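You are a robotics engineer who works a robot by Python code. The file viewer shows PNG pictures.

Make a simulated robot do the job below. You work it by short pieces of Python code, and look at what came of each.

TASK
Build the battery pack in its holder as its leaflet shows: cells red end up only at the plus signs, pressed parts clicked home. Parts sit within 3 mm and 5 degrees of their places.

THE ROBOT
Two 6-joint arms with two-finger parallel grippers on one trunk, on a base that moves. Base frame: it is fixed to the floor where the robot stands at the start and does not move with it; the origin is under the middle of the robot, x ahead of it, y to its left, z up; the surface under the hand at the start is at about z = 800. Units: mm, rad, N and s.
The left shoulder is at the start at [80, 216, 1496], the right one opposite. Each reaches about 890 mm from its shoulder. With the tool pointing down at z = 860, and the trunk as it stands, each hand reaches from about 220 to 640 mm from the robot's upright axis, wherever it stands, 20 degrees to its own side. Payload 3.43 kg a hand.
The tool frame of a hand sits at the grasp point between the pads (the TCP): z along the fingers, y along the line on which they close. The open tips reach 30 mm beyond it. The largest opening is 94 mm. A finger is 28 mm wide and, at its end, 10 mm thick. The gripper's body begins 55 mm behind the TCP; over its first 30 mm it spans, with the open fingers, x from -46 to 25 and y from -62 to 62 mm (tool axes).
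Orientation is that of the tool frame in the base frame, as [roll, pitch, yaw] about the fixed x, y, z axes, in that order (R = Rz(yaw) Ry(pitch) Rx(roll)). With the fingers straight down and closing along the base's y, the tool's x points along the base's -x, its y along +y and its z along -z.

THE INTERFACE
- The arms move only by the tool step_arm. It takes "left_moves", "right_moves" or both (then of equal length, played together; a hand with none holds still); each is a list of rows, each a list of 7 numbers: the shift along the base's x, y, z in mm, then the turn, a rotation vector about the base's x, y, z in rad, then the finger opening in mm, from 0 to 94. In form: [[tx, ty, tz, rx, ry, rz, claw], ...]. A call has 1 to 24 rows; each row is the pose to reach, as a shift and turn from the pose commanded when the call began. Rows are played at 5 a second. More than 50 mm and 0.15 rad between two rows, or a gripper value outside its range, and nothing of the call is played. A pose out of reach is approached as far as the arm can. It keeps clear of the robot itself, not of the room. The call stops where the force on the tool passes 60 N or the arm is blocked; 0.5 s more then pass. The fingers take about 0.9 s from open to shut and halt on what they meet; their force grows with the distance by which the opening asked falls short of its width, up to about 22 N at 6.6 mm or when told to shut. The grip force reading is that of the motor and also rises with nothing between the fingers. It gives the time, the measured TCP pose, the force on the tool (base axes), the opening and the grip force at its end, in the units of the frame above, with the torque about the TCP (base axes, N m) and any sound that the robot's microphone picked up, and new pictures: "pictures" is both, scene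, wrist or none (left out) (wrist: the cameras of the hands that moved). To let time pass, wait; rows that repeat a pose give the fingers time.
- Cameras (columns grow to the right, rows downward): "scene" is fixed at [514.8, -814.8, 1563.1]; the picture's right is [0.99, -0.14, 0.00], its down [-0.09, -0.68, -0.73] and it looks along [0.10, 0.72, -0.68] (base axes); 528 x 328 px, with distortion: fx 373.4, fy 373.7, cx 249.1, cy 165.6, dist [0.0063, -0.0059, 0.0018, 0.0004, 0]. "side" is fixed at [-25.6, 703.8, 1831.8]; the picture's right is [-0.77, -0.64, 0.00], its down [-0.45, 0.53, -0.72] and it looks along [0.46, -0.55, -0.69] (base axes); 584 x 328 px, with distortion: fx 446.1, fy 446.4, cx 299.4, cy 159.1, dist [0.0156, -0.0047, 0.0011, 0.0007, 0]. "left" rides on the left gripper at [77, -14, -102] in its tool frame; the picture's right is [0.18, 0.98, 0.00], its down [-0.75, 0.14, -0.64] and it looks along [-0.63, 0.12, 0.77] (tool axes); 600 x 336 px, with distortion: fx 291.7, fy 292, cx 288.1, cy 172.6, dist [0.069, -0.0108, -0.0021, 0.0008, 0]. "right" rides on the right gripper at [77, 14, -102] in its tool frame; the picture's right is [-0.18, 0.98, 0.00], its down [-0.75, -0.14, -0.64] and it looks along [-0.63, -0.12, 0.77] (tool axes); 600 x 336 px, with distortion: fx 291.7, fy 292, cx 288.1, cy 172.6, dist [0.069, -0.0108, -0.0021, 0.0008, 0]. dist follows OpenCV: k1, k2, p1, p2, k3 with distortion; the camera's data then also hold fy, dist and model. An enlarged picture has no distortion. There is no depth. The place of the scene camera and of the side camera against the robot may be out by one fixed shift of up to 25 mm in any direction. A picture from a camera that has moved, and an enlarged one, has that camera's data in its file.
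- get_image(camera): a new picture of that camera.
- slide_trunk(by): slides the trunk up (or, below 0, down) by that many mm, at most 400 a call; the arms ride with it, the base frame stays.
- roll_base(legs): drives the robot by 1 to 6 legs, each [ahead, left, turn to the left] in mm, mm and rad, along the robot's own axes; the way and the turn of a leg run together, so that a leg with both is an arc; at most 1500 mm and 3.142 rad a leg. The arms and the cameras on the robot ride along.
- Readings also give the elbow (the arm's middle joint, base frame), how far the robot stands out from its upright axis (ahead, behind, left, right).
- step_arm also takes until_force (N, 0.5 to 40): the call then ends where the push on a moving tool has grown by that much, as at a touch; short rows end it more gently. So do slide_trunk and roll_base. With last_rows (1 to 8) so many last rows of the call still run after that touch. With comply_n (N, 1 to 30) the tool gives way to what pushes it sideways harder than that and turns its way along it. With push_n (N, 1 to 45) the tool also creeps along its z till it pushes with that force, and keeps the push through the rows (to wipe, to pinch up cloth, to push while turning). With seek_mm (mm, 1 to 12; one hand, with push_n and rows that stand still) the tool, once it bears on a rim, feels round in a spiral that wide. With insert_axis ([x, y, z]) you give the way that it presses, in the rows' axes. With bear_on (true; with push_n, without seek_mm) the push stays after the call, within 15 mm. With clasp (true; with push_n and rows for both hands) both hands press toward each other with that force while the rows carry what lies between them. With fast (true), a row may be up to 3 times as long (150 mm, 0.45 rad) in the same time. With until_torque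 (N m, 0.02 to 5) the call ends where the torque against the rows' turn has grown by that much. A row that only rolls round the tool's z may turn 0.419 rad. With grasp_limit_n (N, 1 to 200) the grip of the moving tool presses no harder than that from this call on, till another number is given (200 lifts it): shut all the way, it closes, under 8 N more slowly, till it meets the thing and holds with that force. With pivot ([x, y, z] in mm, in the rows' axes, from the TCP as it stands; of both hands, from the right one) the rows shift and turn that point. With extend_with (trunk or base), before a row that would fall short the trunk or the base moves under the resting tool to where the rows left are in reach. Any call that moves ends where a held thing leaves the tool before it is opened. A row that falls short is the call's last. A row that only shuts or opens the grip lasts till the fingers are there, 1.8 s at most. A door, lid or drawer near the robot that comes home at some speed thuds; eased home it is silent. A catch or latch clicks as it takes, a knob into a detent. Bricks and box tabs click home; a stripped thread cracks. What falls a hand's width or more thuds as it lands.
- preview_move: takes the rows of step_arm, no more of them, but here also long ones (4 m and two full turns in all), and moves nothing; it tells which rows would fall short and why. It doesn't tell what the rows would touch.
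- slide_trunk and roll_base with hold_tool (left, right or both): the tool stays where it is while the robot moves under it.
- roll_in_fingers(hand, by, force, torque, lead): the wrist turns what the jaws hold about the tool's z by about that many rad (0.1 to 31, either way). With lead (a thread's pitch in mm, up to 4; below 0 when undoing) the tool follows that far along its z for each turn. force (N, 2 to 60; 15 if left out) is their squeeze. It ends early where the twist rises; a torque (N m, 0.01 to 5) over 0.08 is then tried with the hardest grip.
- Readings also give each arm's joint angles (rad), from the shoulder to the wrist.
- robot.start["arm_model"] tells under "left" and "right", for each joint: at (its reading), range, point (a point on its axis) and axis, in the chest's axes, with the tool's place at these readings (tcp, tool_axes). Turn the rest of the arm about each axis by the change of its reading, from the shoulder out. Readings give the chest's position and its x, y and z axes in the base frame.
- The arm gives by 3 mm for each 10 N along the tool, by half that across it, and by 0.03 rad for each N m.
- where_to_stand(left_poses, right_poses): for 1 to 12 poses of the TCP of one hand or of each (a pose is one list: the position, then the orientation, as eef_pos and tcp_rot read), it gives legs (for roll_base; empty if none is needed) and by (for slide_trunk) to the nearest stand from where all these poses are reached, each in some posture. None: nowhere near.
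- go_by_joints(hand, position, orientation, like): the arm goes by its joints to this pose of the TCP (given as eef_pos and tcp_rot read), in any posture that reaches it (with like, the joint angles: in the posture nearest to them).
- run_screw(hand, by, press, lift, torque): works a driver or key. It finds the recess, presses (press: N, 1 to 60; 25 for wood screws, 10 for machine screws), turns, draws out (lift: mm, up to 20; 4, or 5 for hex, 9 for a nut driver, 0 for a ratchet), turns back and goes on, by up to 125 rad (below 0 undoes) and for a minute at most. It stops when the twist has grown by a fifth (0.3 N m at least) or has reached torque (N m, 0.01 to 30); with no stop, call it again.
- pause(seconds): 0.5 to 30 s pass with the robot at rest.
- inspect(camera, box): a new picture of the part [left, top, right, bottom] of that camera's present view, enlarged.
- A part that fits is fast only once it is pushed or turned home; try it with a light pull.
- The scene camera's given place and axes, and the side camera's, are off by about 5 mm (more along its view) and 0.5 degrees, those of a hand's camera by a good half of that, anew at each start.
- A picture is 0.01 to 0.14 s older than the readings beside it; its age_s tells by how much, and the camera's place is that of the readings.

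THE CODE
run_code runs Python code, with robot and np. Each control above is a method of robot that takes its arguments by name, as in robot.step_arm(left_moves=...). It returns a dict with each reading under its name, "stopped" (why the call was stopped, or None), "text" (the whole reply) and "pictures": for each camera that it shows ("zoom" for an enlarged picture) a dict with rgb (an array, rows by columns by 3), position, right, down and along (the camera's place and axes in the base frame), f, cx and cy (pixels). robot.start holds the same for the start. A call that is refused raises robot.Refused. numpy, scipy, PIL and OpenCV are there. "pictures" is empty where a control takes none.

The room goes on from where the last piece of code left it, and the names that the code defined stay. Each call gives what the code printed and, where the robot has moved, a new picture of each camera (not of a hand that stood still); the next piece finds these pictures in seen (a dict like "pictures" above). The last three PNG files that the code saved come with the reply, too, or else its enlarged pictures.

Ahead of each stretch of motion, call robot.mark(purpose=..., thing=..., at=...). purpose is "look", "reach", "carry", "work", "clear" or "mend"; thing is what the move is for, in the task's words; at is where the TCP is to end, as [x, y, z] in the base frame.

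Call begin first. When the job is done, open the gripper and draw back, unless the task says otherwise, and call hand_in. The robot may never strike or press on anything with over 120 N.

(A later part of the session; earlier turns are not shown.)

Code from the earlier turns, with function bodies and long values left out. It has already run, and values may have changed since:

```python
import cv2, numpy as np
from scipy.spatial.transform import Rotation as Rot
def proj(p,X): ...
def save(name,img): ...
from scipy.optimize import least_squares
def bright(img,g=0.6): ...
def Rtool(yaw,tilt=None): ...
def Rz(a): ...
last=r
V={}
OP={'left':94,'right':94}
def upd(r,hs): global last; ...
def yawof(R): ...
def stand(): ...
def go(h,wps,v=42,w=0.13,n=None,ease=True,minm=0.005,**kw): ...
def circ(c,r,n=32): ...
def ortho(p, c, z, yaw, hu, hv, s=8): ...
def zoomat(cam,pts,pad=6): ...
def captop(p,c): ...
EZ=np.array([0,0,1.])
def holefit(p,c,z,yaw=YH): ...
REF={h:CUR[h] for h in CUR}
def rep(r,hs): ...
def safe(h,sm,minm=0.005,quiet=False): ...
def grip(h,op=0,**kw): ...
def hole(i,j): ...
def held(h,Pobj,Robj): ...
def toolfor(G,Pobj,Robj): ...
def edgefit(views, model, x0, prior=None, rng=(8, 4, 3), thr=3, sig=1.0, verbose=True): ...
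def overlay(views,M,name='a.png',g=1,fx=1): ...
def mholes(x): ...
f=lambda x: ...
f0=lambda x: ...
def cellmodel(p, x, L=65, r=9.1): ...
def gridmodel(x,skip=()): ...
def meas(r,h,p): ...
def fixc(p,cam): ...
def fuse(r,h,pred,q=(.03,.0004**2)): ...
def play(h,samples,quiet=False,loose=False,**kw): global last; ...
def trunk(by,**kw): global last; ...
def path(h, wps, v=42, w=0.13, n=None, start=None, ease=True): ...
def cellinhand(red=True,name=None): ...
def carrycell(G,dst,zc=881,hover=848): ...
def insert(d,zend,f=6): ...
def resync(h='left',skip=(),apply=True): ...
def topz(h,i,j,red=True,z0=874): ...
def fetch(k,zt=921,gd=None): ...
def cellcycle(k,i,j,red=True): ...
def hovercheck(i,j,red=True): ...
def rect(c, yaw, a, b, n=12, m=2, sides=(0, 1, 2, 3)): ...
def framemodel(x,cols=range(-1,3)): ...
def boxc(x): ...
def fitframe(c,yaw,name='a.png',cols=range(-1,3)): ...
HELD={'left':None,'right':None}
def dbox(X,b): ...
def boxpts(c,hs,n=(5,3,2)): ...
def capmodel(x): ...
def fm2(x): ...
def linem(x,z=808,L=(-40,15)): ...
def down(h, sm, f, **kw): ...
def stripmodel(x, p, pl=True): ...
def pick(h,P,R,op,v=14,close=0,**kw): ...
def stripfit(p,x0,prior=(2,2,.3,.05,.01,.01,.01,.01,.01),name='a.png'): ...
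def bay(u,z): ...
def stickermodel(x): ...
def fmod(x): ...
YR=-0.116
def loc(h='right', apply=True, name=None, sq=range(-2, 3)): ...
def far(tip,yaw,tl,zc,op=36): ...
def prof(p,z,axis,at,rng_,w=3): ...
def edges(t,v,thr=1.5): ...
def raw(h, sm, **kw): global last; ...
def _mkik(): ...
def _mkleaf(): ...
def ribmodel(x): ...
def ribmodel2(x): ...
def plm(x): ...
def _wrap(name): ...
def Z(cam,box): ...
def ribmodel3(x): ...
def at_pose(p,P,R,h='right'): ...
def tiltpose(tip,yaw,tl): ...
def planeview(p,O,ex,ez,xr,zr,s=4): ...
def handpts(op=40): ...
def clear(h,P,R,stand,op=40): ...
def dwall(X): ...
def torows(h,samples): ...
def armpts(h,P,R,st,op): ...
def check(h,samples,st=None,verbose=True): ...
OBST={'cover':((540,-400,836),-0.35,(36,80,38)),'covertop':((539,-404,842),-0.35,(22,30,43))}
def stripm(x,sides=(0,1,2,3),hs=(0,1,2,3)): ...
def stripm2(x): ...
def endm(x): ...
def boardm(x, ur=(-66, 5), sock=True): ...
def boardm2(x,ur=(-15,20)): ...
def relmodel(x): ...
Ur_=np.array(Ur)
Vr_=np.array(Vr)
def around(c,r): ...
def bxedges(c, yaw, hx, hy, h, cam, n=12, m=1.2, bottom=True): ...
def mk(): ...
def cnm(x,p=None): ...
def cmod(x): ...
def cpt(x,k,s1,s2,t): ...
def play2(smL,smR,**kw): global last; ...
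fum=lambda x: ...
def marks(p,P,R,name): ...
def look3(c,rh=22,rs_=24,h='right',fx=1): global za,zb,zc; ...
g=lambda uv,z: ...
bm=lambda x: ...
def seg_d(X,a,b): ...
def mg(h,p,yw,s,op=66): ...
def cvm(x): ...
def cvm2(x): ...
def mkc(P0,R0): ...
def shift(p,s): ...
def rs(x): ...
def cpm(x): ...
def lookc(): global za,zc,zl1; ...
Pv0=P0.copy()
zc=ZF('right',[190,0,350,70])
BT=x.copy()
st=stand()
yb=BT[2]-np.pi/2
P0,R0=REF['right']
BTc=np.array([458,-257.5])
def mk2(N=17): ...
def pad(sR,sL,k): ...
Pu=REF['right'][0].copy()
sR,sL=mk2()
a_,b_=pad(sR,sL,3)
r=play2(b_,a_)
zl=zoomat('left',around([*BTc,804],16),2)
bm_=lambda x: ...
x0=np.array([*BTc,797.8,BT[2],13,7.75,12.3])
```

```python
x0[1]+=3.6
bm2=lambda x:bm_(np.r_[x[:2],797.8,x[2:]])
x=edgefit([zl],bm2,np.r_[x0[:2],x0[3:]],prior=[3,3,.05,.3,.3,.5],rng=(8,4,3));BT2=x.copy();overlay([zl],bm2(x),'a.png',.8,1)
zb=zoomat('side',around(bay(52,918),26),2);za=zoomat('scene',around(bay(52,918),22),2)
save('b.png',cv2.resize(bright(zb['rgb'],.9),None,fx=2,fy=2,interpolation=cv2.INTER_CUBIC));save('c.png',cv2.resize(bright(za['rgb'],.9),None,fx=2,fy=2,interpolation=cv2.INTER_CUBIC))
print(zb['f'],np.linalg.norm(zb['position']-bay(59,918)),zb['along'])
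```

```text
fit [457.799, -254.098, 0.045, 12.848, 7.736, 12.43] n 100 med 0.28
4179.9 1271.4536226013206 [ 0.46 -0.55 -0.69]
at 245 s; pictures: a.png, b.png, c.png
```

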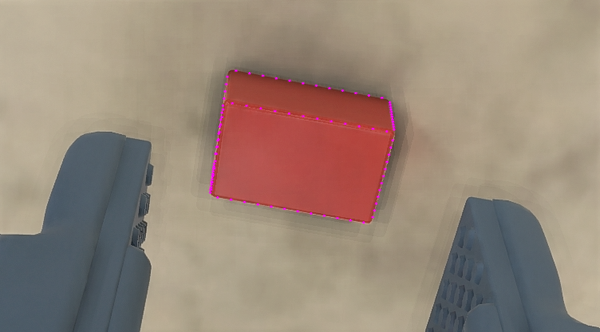

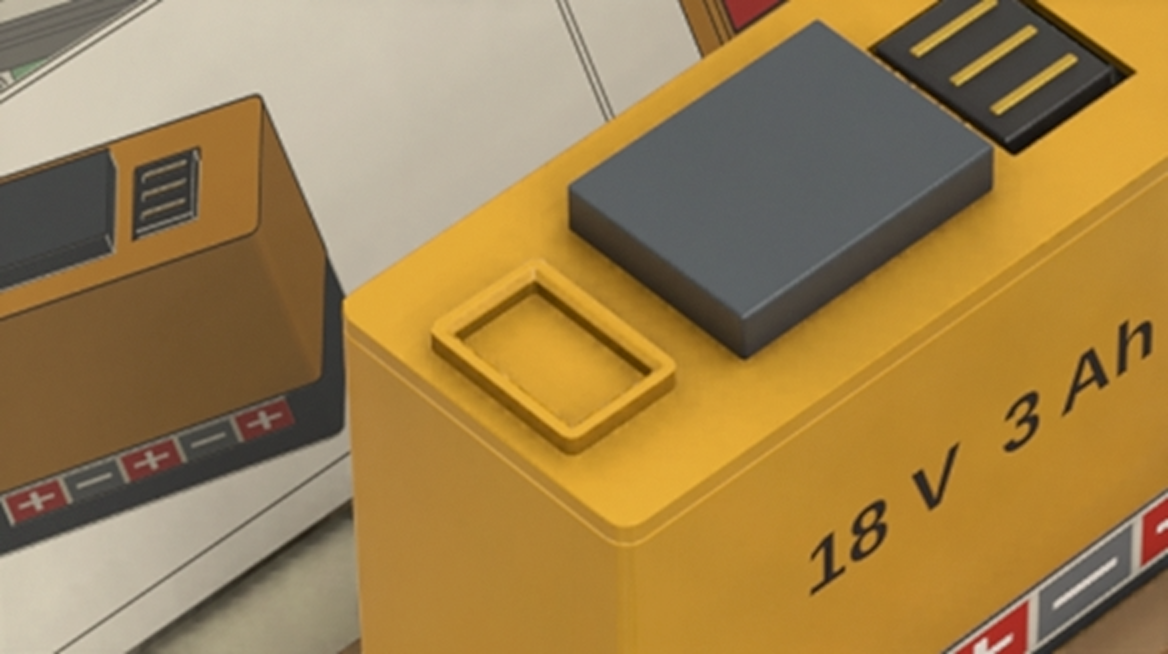

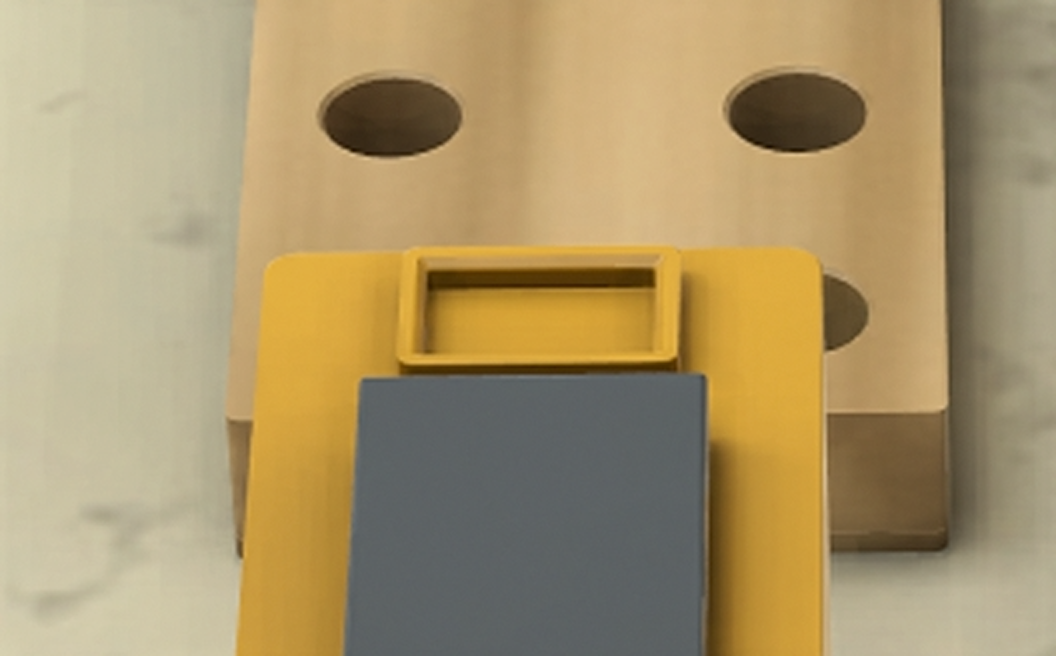

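```python
Pg=np.array([BT2[0],BT2[1],836.0]);Rg=Rtool(BT2[2]-np.pi/2)
robot.mark(purpose='reach',thing='red button',at=list(map(float,Pg)))
r=pick('left',Pg,Rg,36,v=10)
zl=zoomat('left',around([*BT2[:2],804],15),2);V['Lbt2']=zl
def bm3(x):
    c=np.array([x[0],x[1],797.8]);R=Rz(x[2]);a,b,H=12.85,7.74,12.43;L=lambda p,q,n=12:c+np.linspace(p,q,n)@R.T
    return [(m,0) for m in (L([-11,b,0],[11,b,0]),L([-10,b,H],[10,b,H]),L([-8,-b,H],[9,-b,H]),L([a,b,1],[a,b,5],6),L([-a,b,1],[-a,b,5],6),L([a,-5,H],[a,6,H]))]
x=edgefit([zl],bm3,BT2[:3],prior=[3,3,.05],rng=(10,5,3));BT3=x.copy();overlay([zl],bm3(x),'a.png',.8,2)
```

```text
rows 4 joint margin 0.540@0 leaf 125@3 wall 413@0 {'pack': (91, 2), 'blk': (146, 2)}
t 246.6 stopped: None
  left [ 457.7 -254.1  836.1] yaw -1.525 z-axis [   -0.     0. -1000.] F [0.3, -0.6, 0.3] T [-0.02, 0.01, 0.0] op 25.0 22.2
    resid [-0.4  0.2  0.3] [1. 2. 2.]
fit [457.807, -254.495, 0.055] n 48 med 0.31
at 247 s; pictures: scene, left, side, a.png
```

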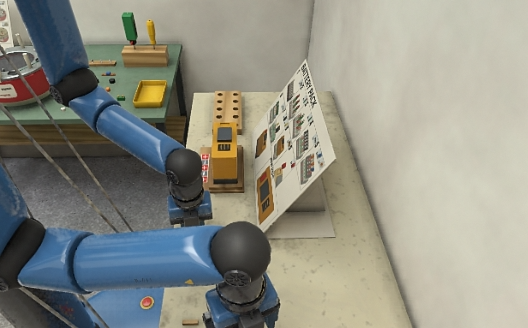

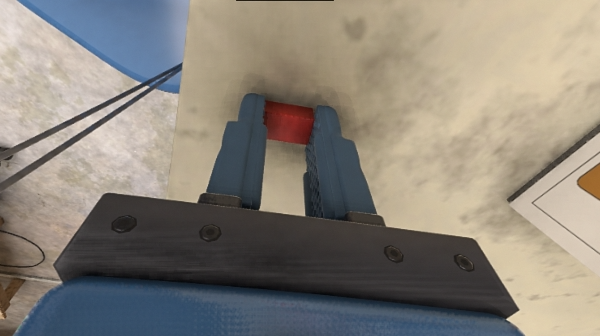

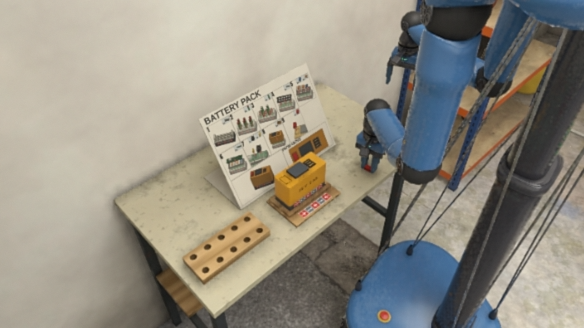

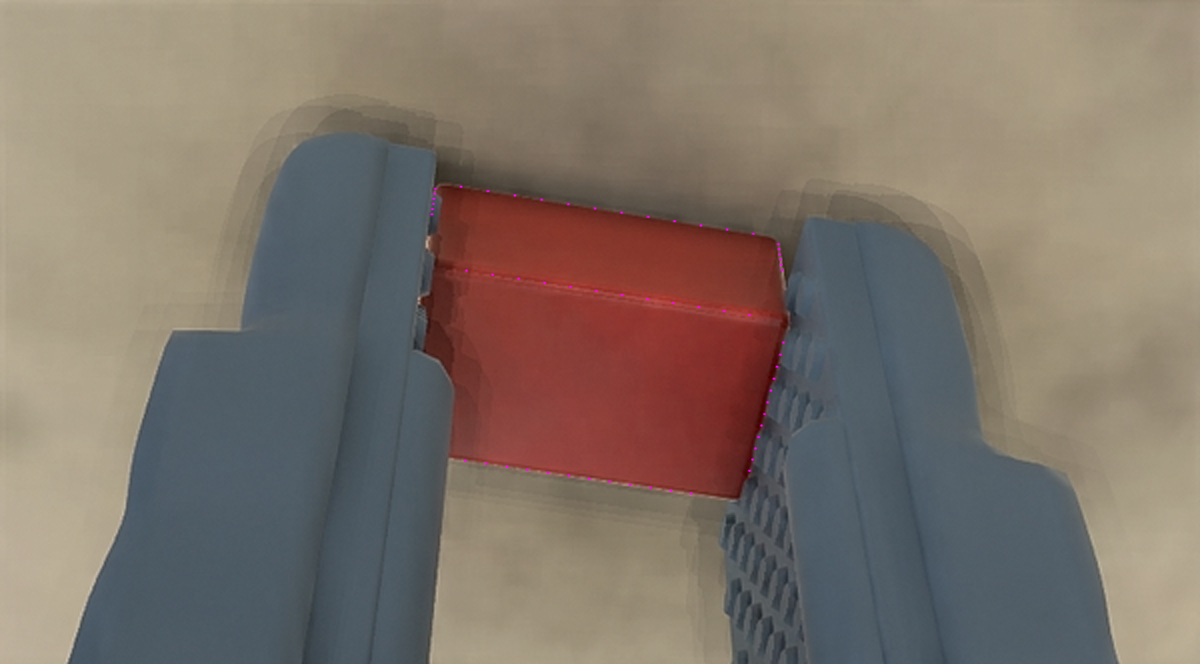

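```python
Gt=held('left',[BT3[0],BT3[1],797.8],Rz(BT3[2]));print(Gt[0])
HELD['left']=boxpts(Gt[0]-[0,0,6.2],(7.8,13,6.2))
Ph,Rh=toolfor(Gt,[564.6,37.2,926.5],Rz(-0.11));print(Ph,yawof(Rh))
P0,R0=REF['left']
sm=path('left',[(P0+[1,4,28],R0,0,22),((478,-140,935),Rtool(-1.58),0),((506,-25,970),Rtool(-1.65),0),((546,26,970),Rh,0),(Ph,Rh,0,22)])
safe('left',sm)
robot.mark(purpose='carry',thing='red button',at=[float(Ph[0]),float(Ph[1]),954.8])
r=play('left',sm)
look3(bay(59,922),17,20,'left',2)
```

```text
[-0.45  0.13 38.27]
[564.54  37.66 964.77] -1.6902674323719042
rows 11 joint margin 0.161@8 leaf 122@10 wall 345@10 {'pack': (9, 10), 'blk': (5, 8)}
Traceback (most recent call last):
  File "code174", line 6, in <module>
    safe('left',sm)
    ~~~~^^^^^^^^^^^
  File "code27", line 23, in safe
    if m<minm or lf<8 or wl<5 or len(sm)>24: raise RuntimeError('path not safe %s'%((m,lf,wl,len(sm)),))
                                             ^^^^^^^^^^^^^^^^^^^^^^^^^^^^^^^^^^^^^^^^^^^^^^^^^^^^^^^^^^^
RuntimeError: path not safe (np.float64(0.16092746351943576), np.float64(5.223898032638203), np.float64(345.4917714617364), 11)
at 247 s; pictures: none, as the robot has not moved
```

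```python
sm=path('left',[(P0+[1,4,28],R0,0,22),((478,-140,937),Rtool(-1.58),0),((505,-20,974),Rtool(-1.65),0),((546,30,974),Rh,0),(Ph,Rh,0,22)])
safe('left',sm)
robot.mark(purpose='carry',thing='red button',at=[float(Ph[0]),float(Ph[1]),954.8])
r=play('left',sm)
look3(bay(59,922),17,20,'left',2)
```

```text
rows 12 joint margin 0.148@9 leaf 122@11 wall 345@11 {'pack': (9, 11), 'blk': (9, 9)}
t 249.5 stopped: None
  left [564.3  37.7 965.2] yaw -1.691 z-axis [    0.     0. -1000.] F [-0.7, 0.9, -0.7] T [0.02, -0.01, 0.02] op 25.0 22.5
    resid [-1.1  0.   1.8] [ 1. -2. -3.]
at 249 s; pictures: scene, left, side, a.png, b.png, c.png
```

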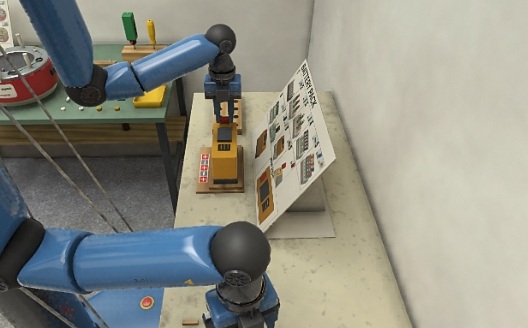

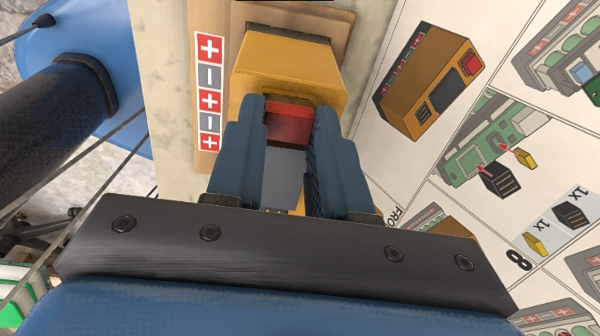

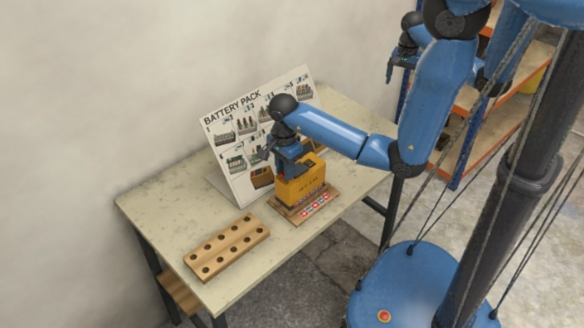

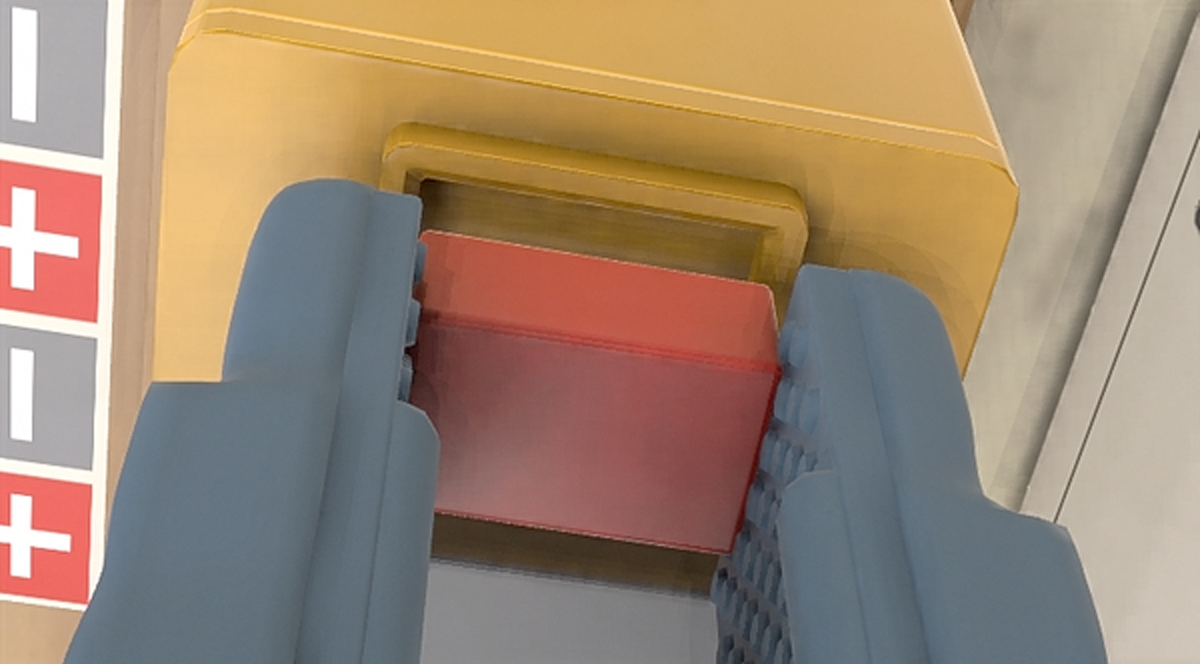

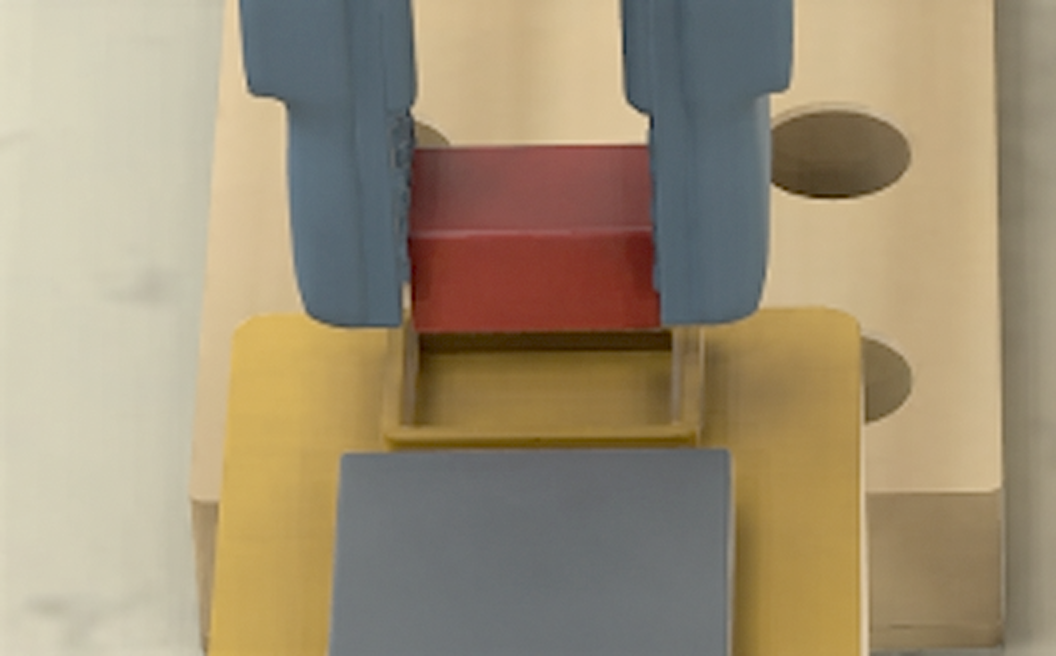

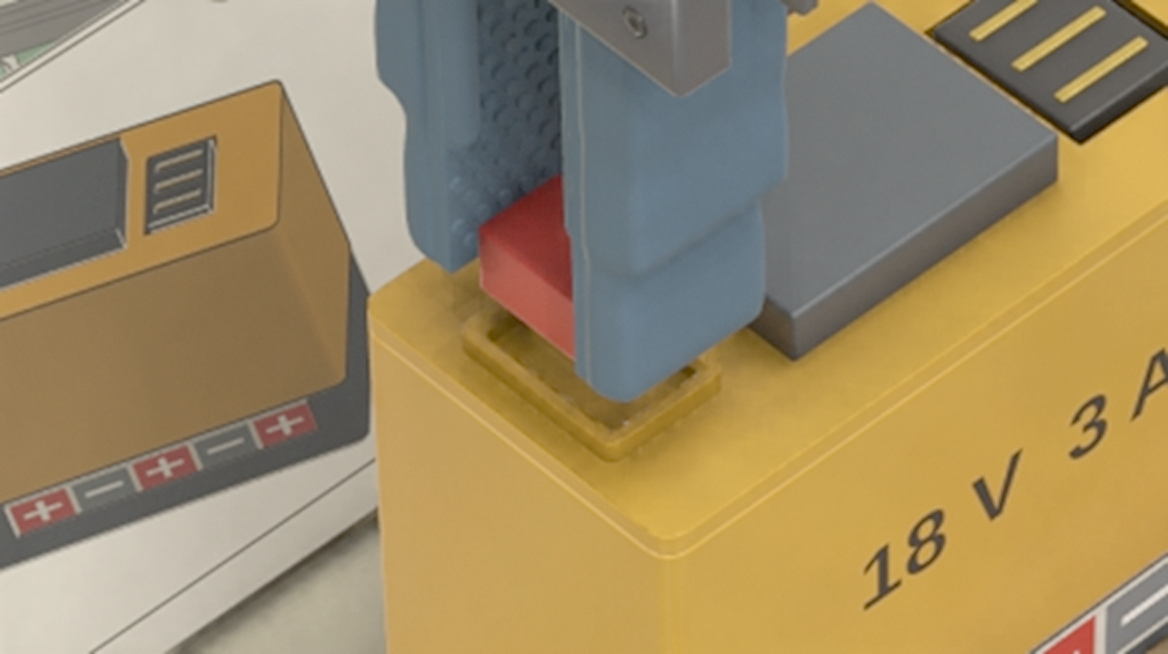

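```python
vw=[zc,za,zb];a,b,H=12.85,7.74,12.43;A,B_,h=16.4,11.25,4.3
obs=[(0,'c',(-a,b,0),(423,229)),(0,'c',(a,b,0),(772,286)),(0,'c',(a,b,H),(782,371)),(0,'c',(a,-b,H),(730,554)),(0,'s',(-A,B_,0),(392,120)),(0,'s',(A,B_,0),(803,188)),(0,'s',(-13.35,8.25,2.8),(423,180)),(0,'s',(13.35,8.25,2.8),(765,229)),
(1,'c',(-a,-b,0),(414,332)),(1,'c',(a,-b,0),(661,329)),(1,'c',(-a,-b,H),(410,234)),(1,'c',(a,-b,H),(656,231)),(1,'c',(-a,b,H),(412,149)),(1,'s',(-A,-B_,h),(384,436)),(1,'s',(A,-B_,h),(700,433)),(1,'s',(-13.35,8.25,0),(420,352)),(1,'s',(13.35,8.25,0),(672,349)),
(2,'c',(a,b,0),(481,287)),(2,'c',(a,b,H),(479,231)),(2,'s',(A,B_,h),(459,324)),(2,'s',(-A,B_,0),(610,462)),(2,'s',(-A,-B_,h),(725,366))]
x0=np.r_[564.6,37.2,916.8,-.11,0,0,10,0,0,0,0,0,0]
def rs(x):
    o=[];Rf=Rz(x[3]);Rc=Rf@Rz(x[7])@Rot.from_rotvec([x[8],0,0]).as_matrix()
    for vi,k,q,uv in obs:
        p=vw[vi];c=np.array(x[:3])+(0 if vi==0 else shift(p,[x[7+2*vi],x[8+2*vi],-22 if vi==1 else 0]))
        X=c+Rf@q if k=='s' else c+Rf@x[4:7]+Rc@np.array(q)
        o+=list(proj(p,X[None])[0]-(np.array(uv)/2-.25))
    return np.r_[o,(x-x0)/[3,3,1,.02,2,2,2,.02,.03,40,40,40,40]]
o=least_squares(rs,x0);x1=o.x;print(x1.round(3).tolist(),np.abs(o.fun).max(),o.fun[:44].reshape(-1,2).round(1).tolist())
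```

```text
[564.232, 35.404, 913.012, -0.107, -0.023, 1.42, 13.239, -0.011, -0.014, 1.939, 0.233, -3.102, -2.874] 3.7875103485469026 [[-0.2, -0.4], [-1.1, 0.3], [0.2, -0.9], [1.2, 0.0], [-1.7, -0.2], [2.9, 0.1], [-0.7, -0.8], [-0.4, 2.2], [-0.9, 0.9], [1.1, 1.0], [-2.1, 0.1], [1.4, 0.1], [-0.2, -1.3], [-1.0, -0.4], [0.8, -1.8], [-0.5, 1.1], [1.4, 0.3], [0.4, 0.0], [-0.4, -2.1], [-1.6, 0.4], [0.8, 2.0], [0.8, -0.3]]
at 249 s; pictures: none, as the robot has not moved
```

```python
P0,R0=REF['left']
P1=P0-1.4*Ur_;R1=Rz(0.008)@R0
robot.mark(purpose='carry',thing='red button',at=[float(P1[0]),float(P1[1]),952.0])
sm=[(P1-EZ*d,R1,0) for d in (2.5,5.5,8,10,12,13.5,15,16.5)]
r=down('left',sm,4)
look3(bay(59,918),17,20,'left',1)
```

```text
t 251.5 stopped: stopped in row 8 (left hand): the force on the tool changed by as much as was asked; the commanded pose now lies on the row's line, as far along as the tool got
  left [563.9  36.  953.1] yaw -1.684 z-axis [    2.     4. -1000.] F [0.9, 0.3, 1.3] T [0.07, 0.07, 0.0] op 25.0 22.1
    heard: snap
    stopped in row 8 (left hand): the force on the tool changed by as much as was asked; the commanded pose now lies on the row's line, as far along as the tool got
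    resid [-0.2 -0.3  4.4] [ 3. -2. -1.]
at 251 s; pictures: scene, left, side, a.png, b.png, c.png
```

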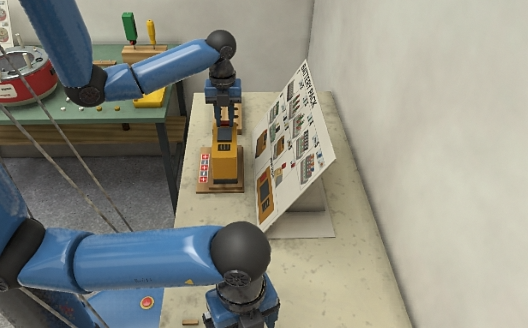

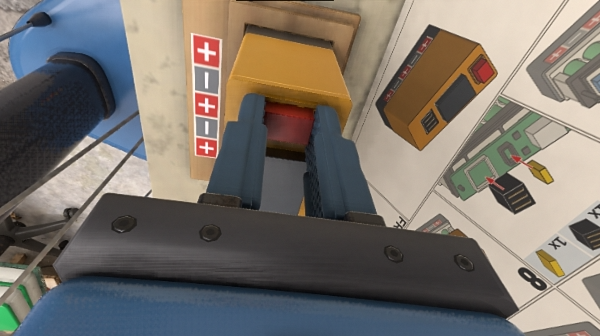

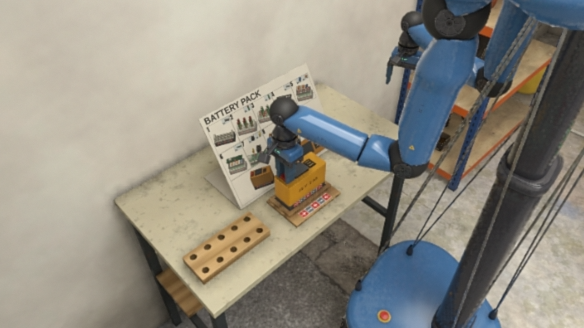

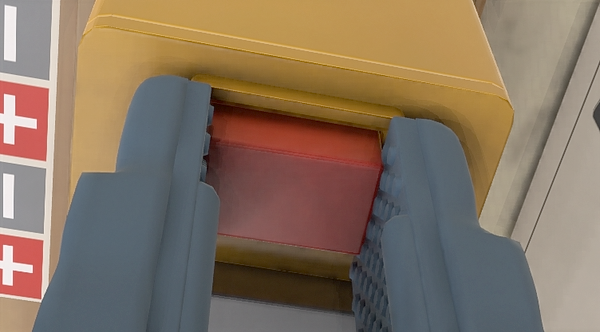

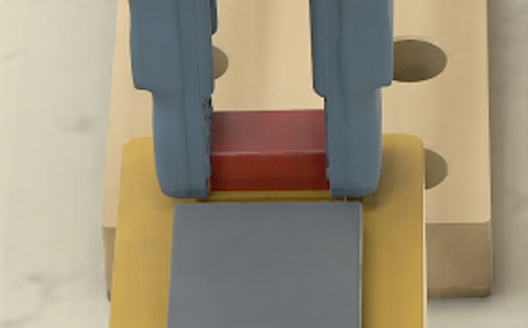

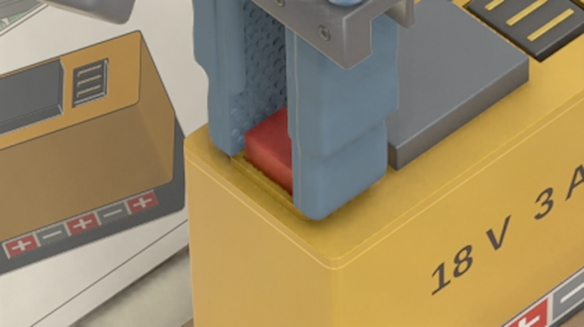

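```python
P0,R0=REF['left'];HELD['left']=None
Pe=np.array([560,215,1010.])
robot.mark(purpose='clear',thing='red button',at=list(map(float,Pe)))
r=raw('left',[(P0,R0,44)])
assert r['left_opening']>40
sm=path('left',[(P0+EZ*24+3*Ur_,R0,44,18),(Pe,R0,44)])
safe('left',sm)
r=play('left',sm)
pk=np.array([bay(u,z)+s*45*Vr_ for u in(-85,85) for z in (810,930) for s in(-1,1)])
za=zoomat('scene',pk,2);zb=zoomat('side',pk,2);zc=zoomat('left',pk,2)
for n,p in(('a.png',zc),('b.png',za),('c.png',zb)): save(n,cv2.resize(bright(p['rgb'],.8),None,fx=2,fy=2,interpolation=cv2.INTER_CUBIC))
```

```text
t 252.2 stopped: None
  left [564.   36.  952.7] yaw -1.684 z-axis [    2.     4. -1000.] F [0.1, 0.5, 0.4] T [-0.03, 0.03, -0.03] op 44.0 0.0
rows 8 joint margin 0.066@5 leaf 114@0 wall 345@0 {'pack': (17, 0), 'blk': (15, 0)}
t 254.3 stopped: None
  left [ 559.8  215.  1009.9] yaw -1.683 z-axis [    0.     1. -1000.] F [-0.8, 0.8, 0.2] T [-0.02, -0.02, -0.02] op 44.0 0.0
    resid [-0.8 -0.1 -0.3] [ 0. -1. -0.]
at 254 s; pictures: scene, left, side, a.png, b.png, c.png
```

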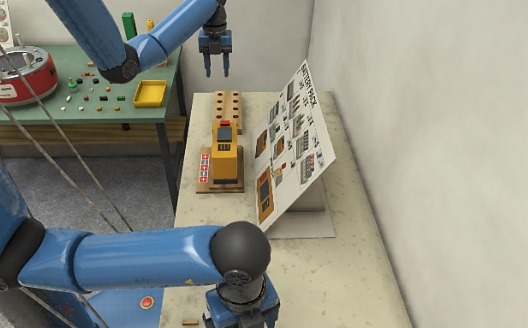

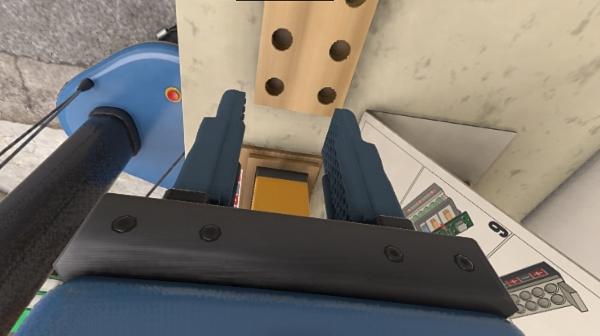

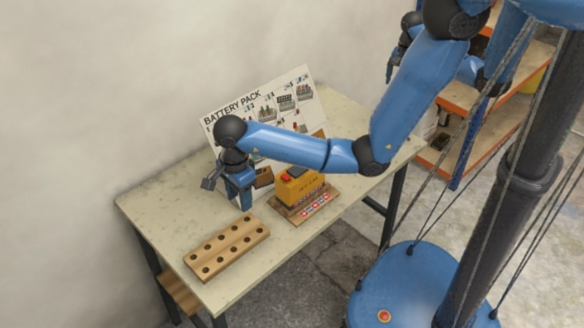

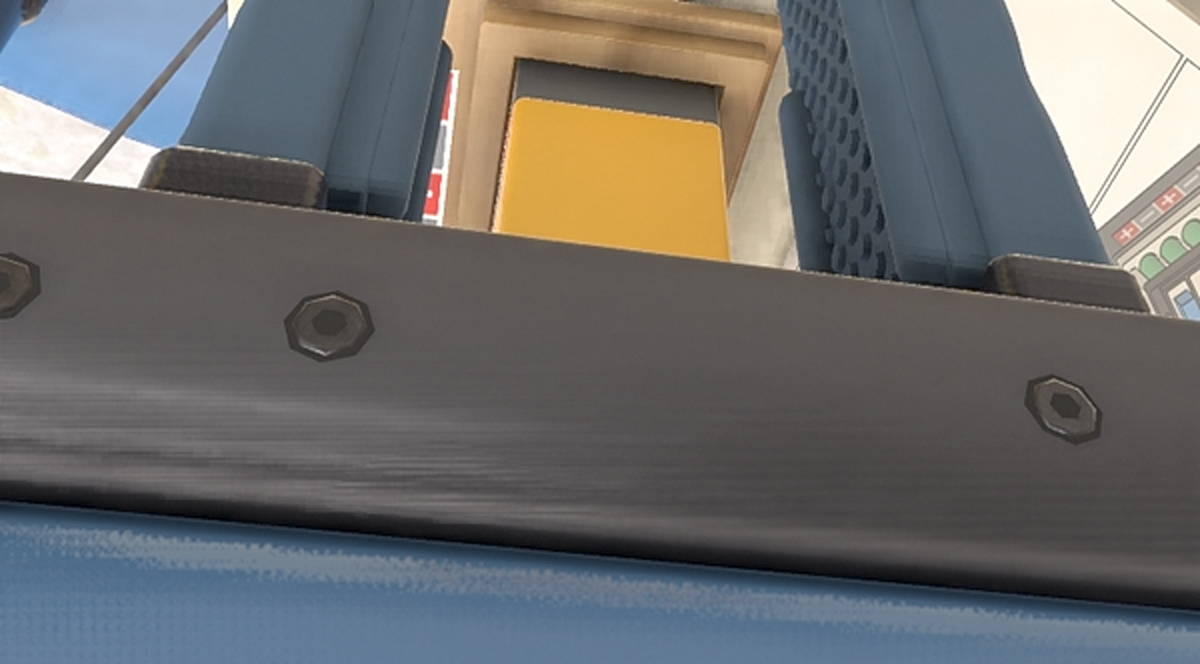

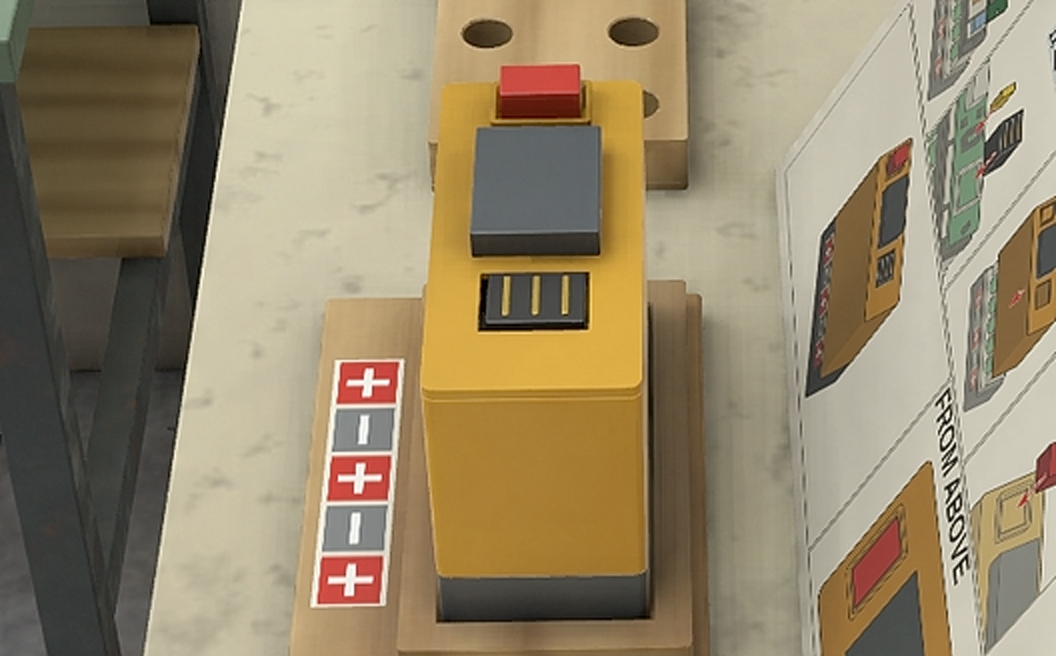

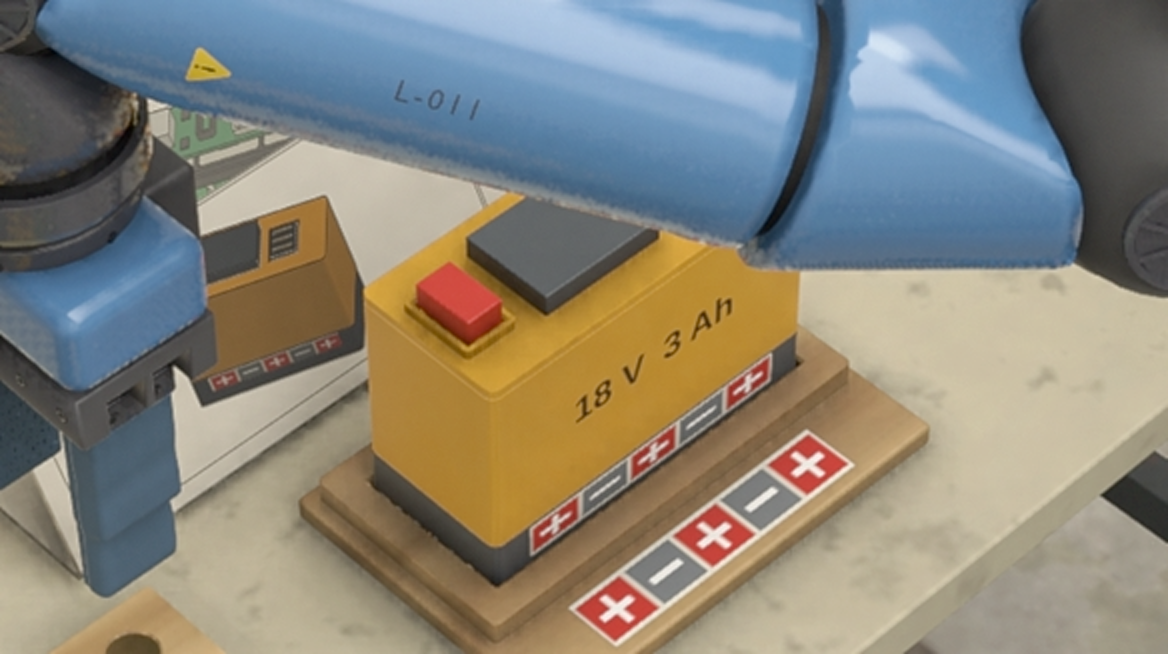

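```python
s0=robot.start['pictures'];n1=robot.get_image(camera='scene')['pictures']['scene']['rgb'];n2=robot.get_image(camera='side')['pictures']['side']['rgb']
up_=lambda im:cv2.resize(im,None,fx=2,fy=2,interpolation=cv2.INTER_CUBIC)
save('a.png',np.hstack([up_(s0['scene']['rgb'][40:,130:420]),up_(n1[40:,130:420])]))
save('b.png',np.hstack([up_(s0['side']['rgb'][50:,110:440]),up_(n2[50:,110:440])]))
print(last['left_opening'],last['right_opening'])
```

```text
44.0 83.9
at 254 s; pictures: a.png, b.png
```

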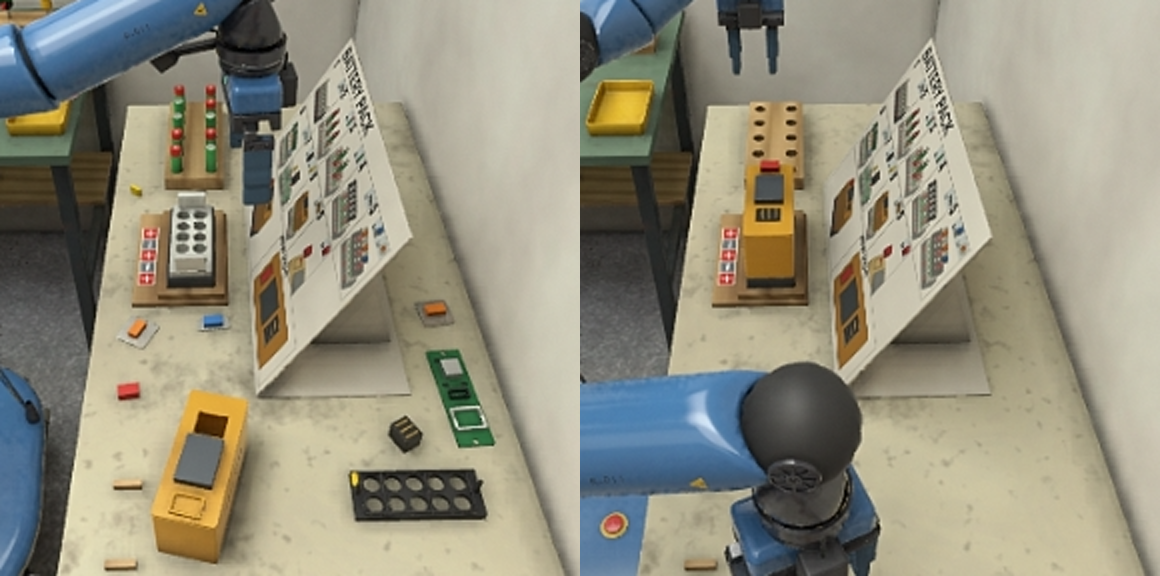

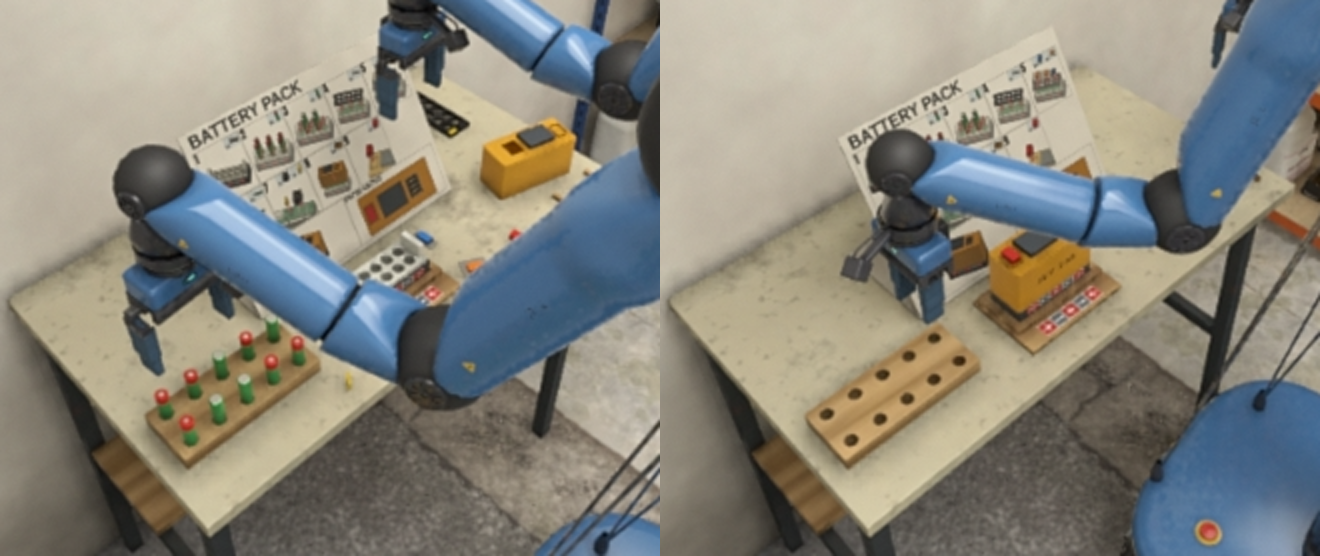

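Request:
hand_in()

```text
Handed in.
```

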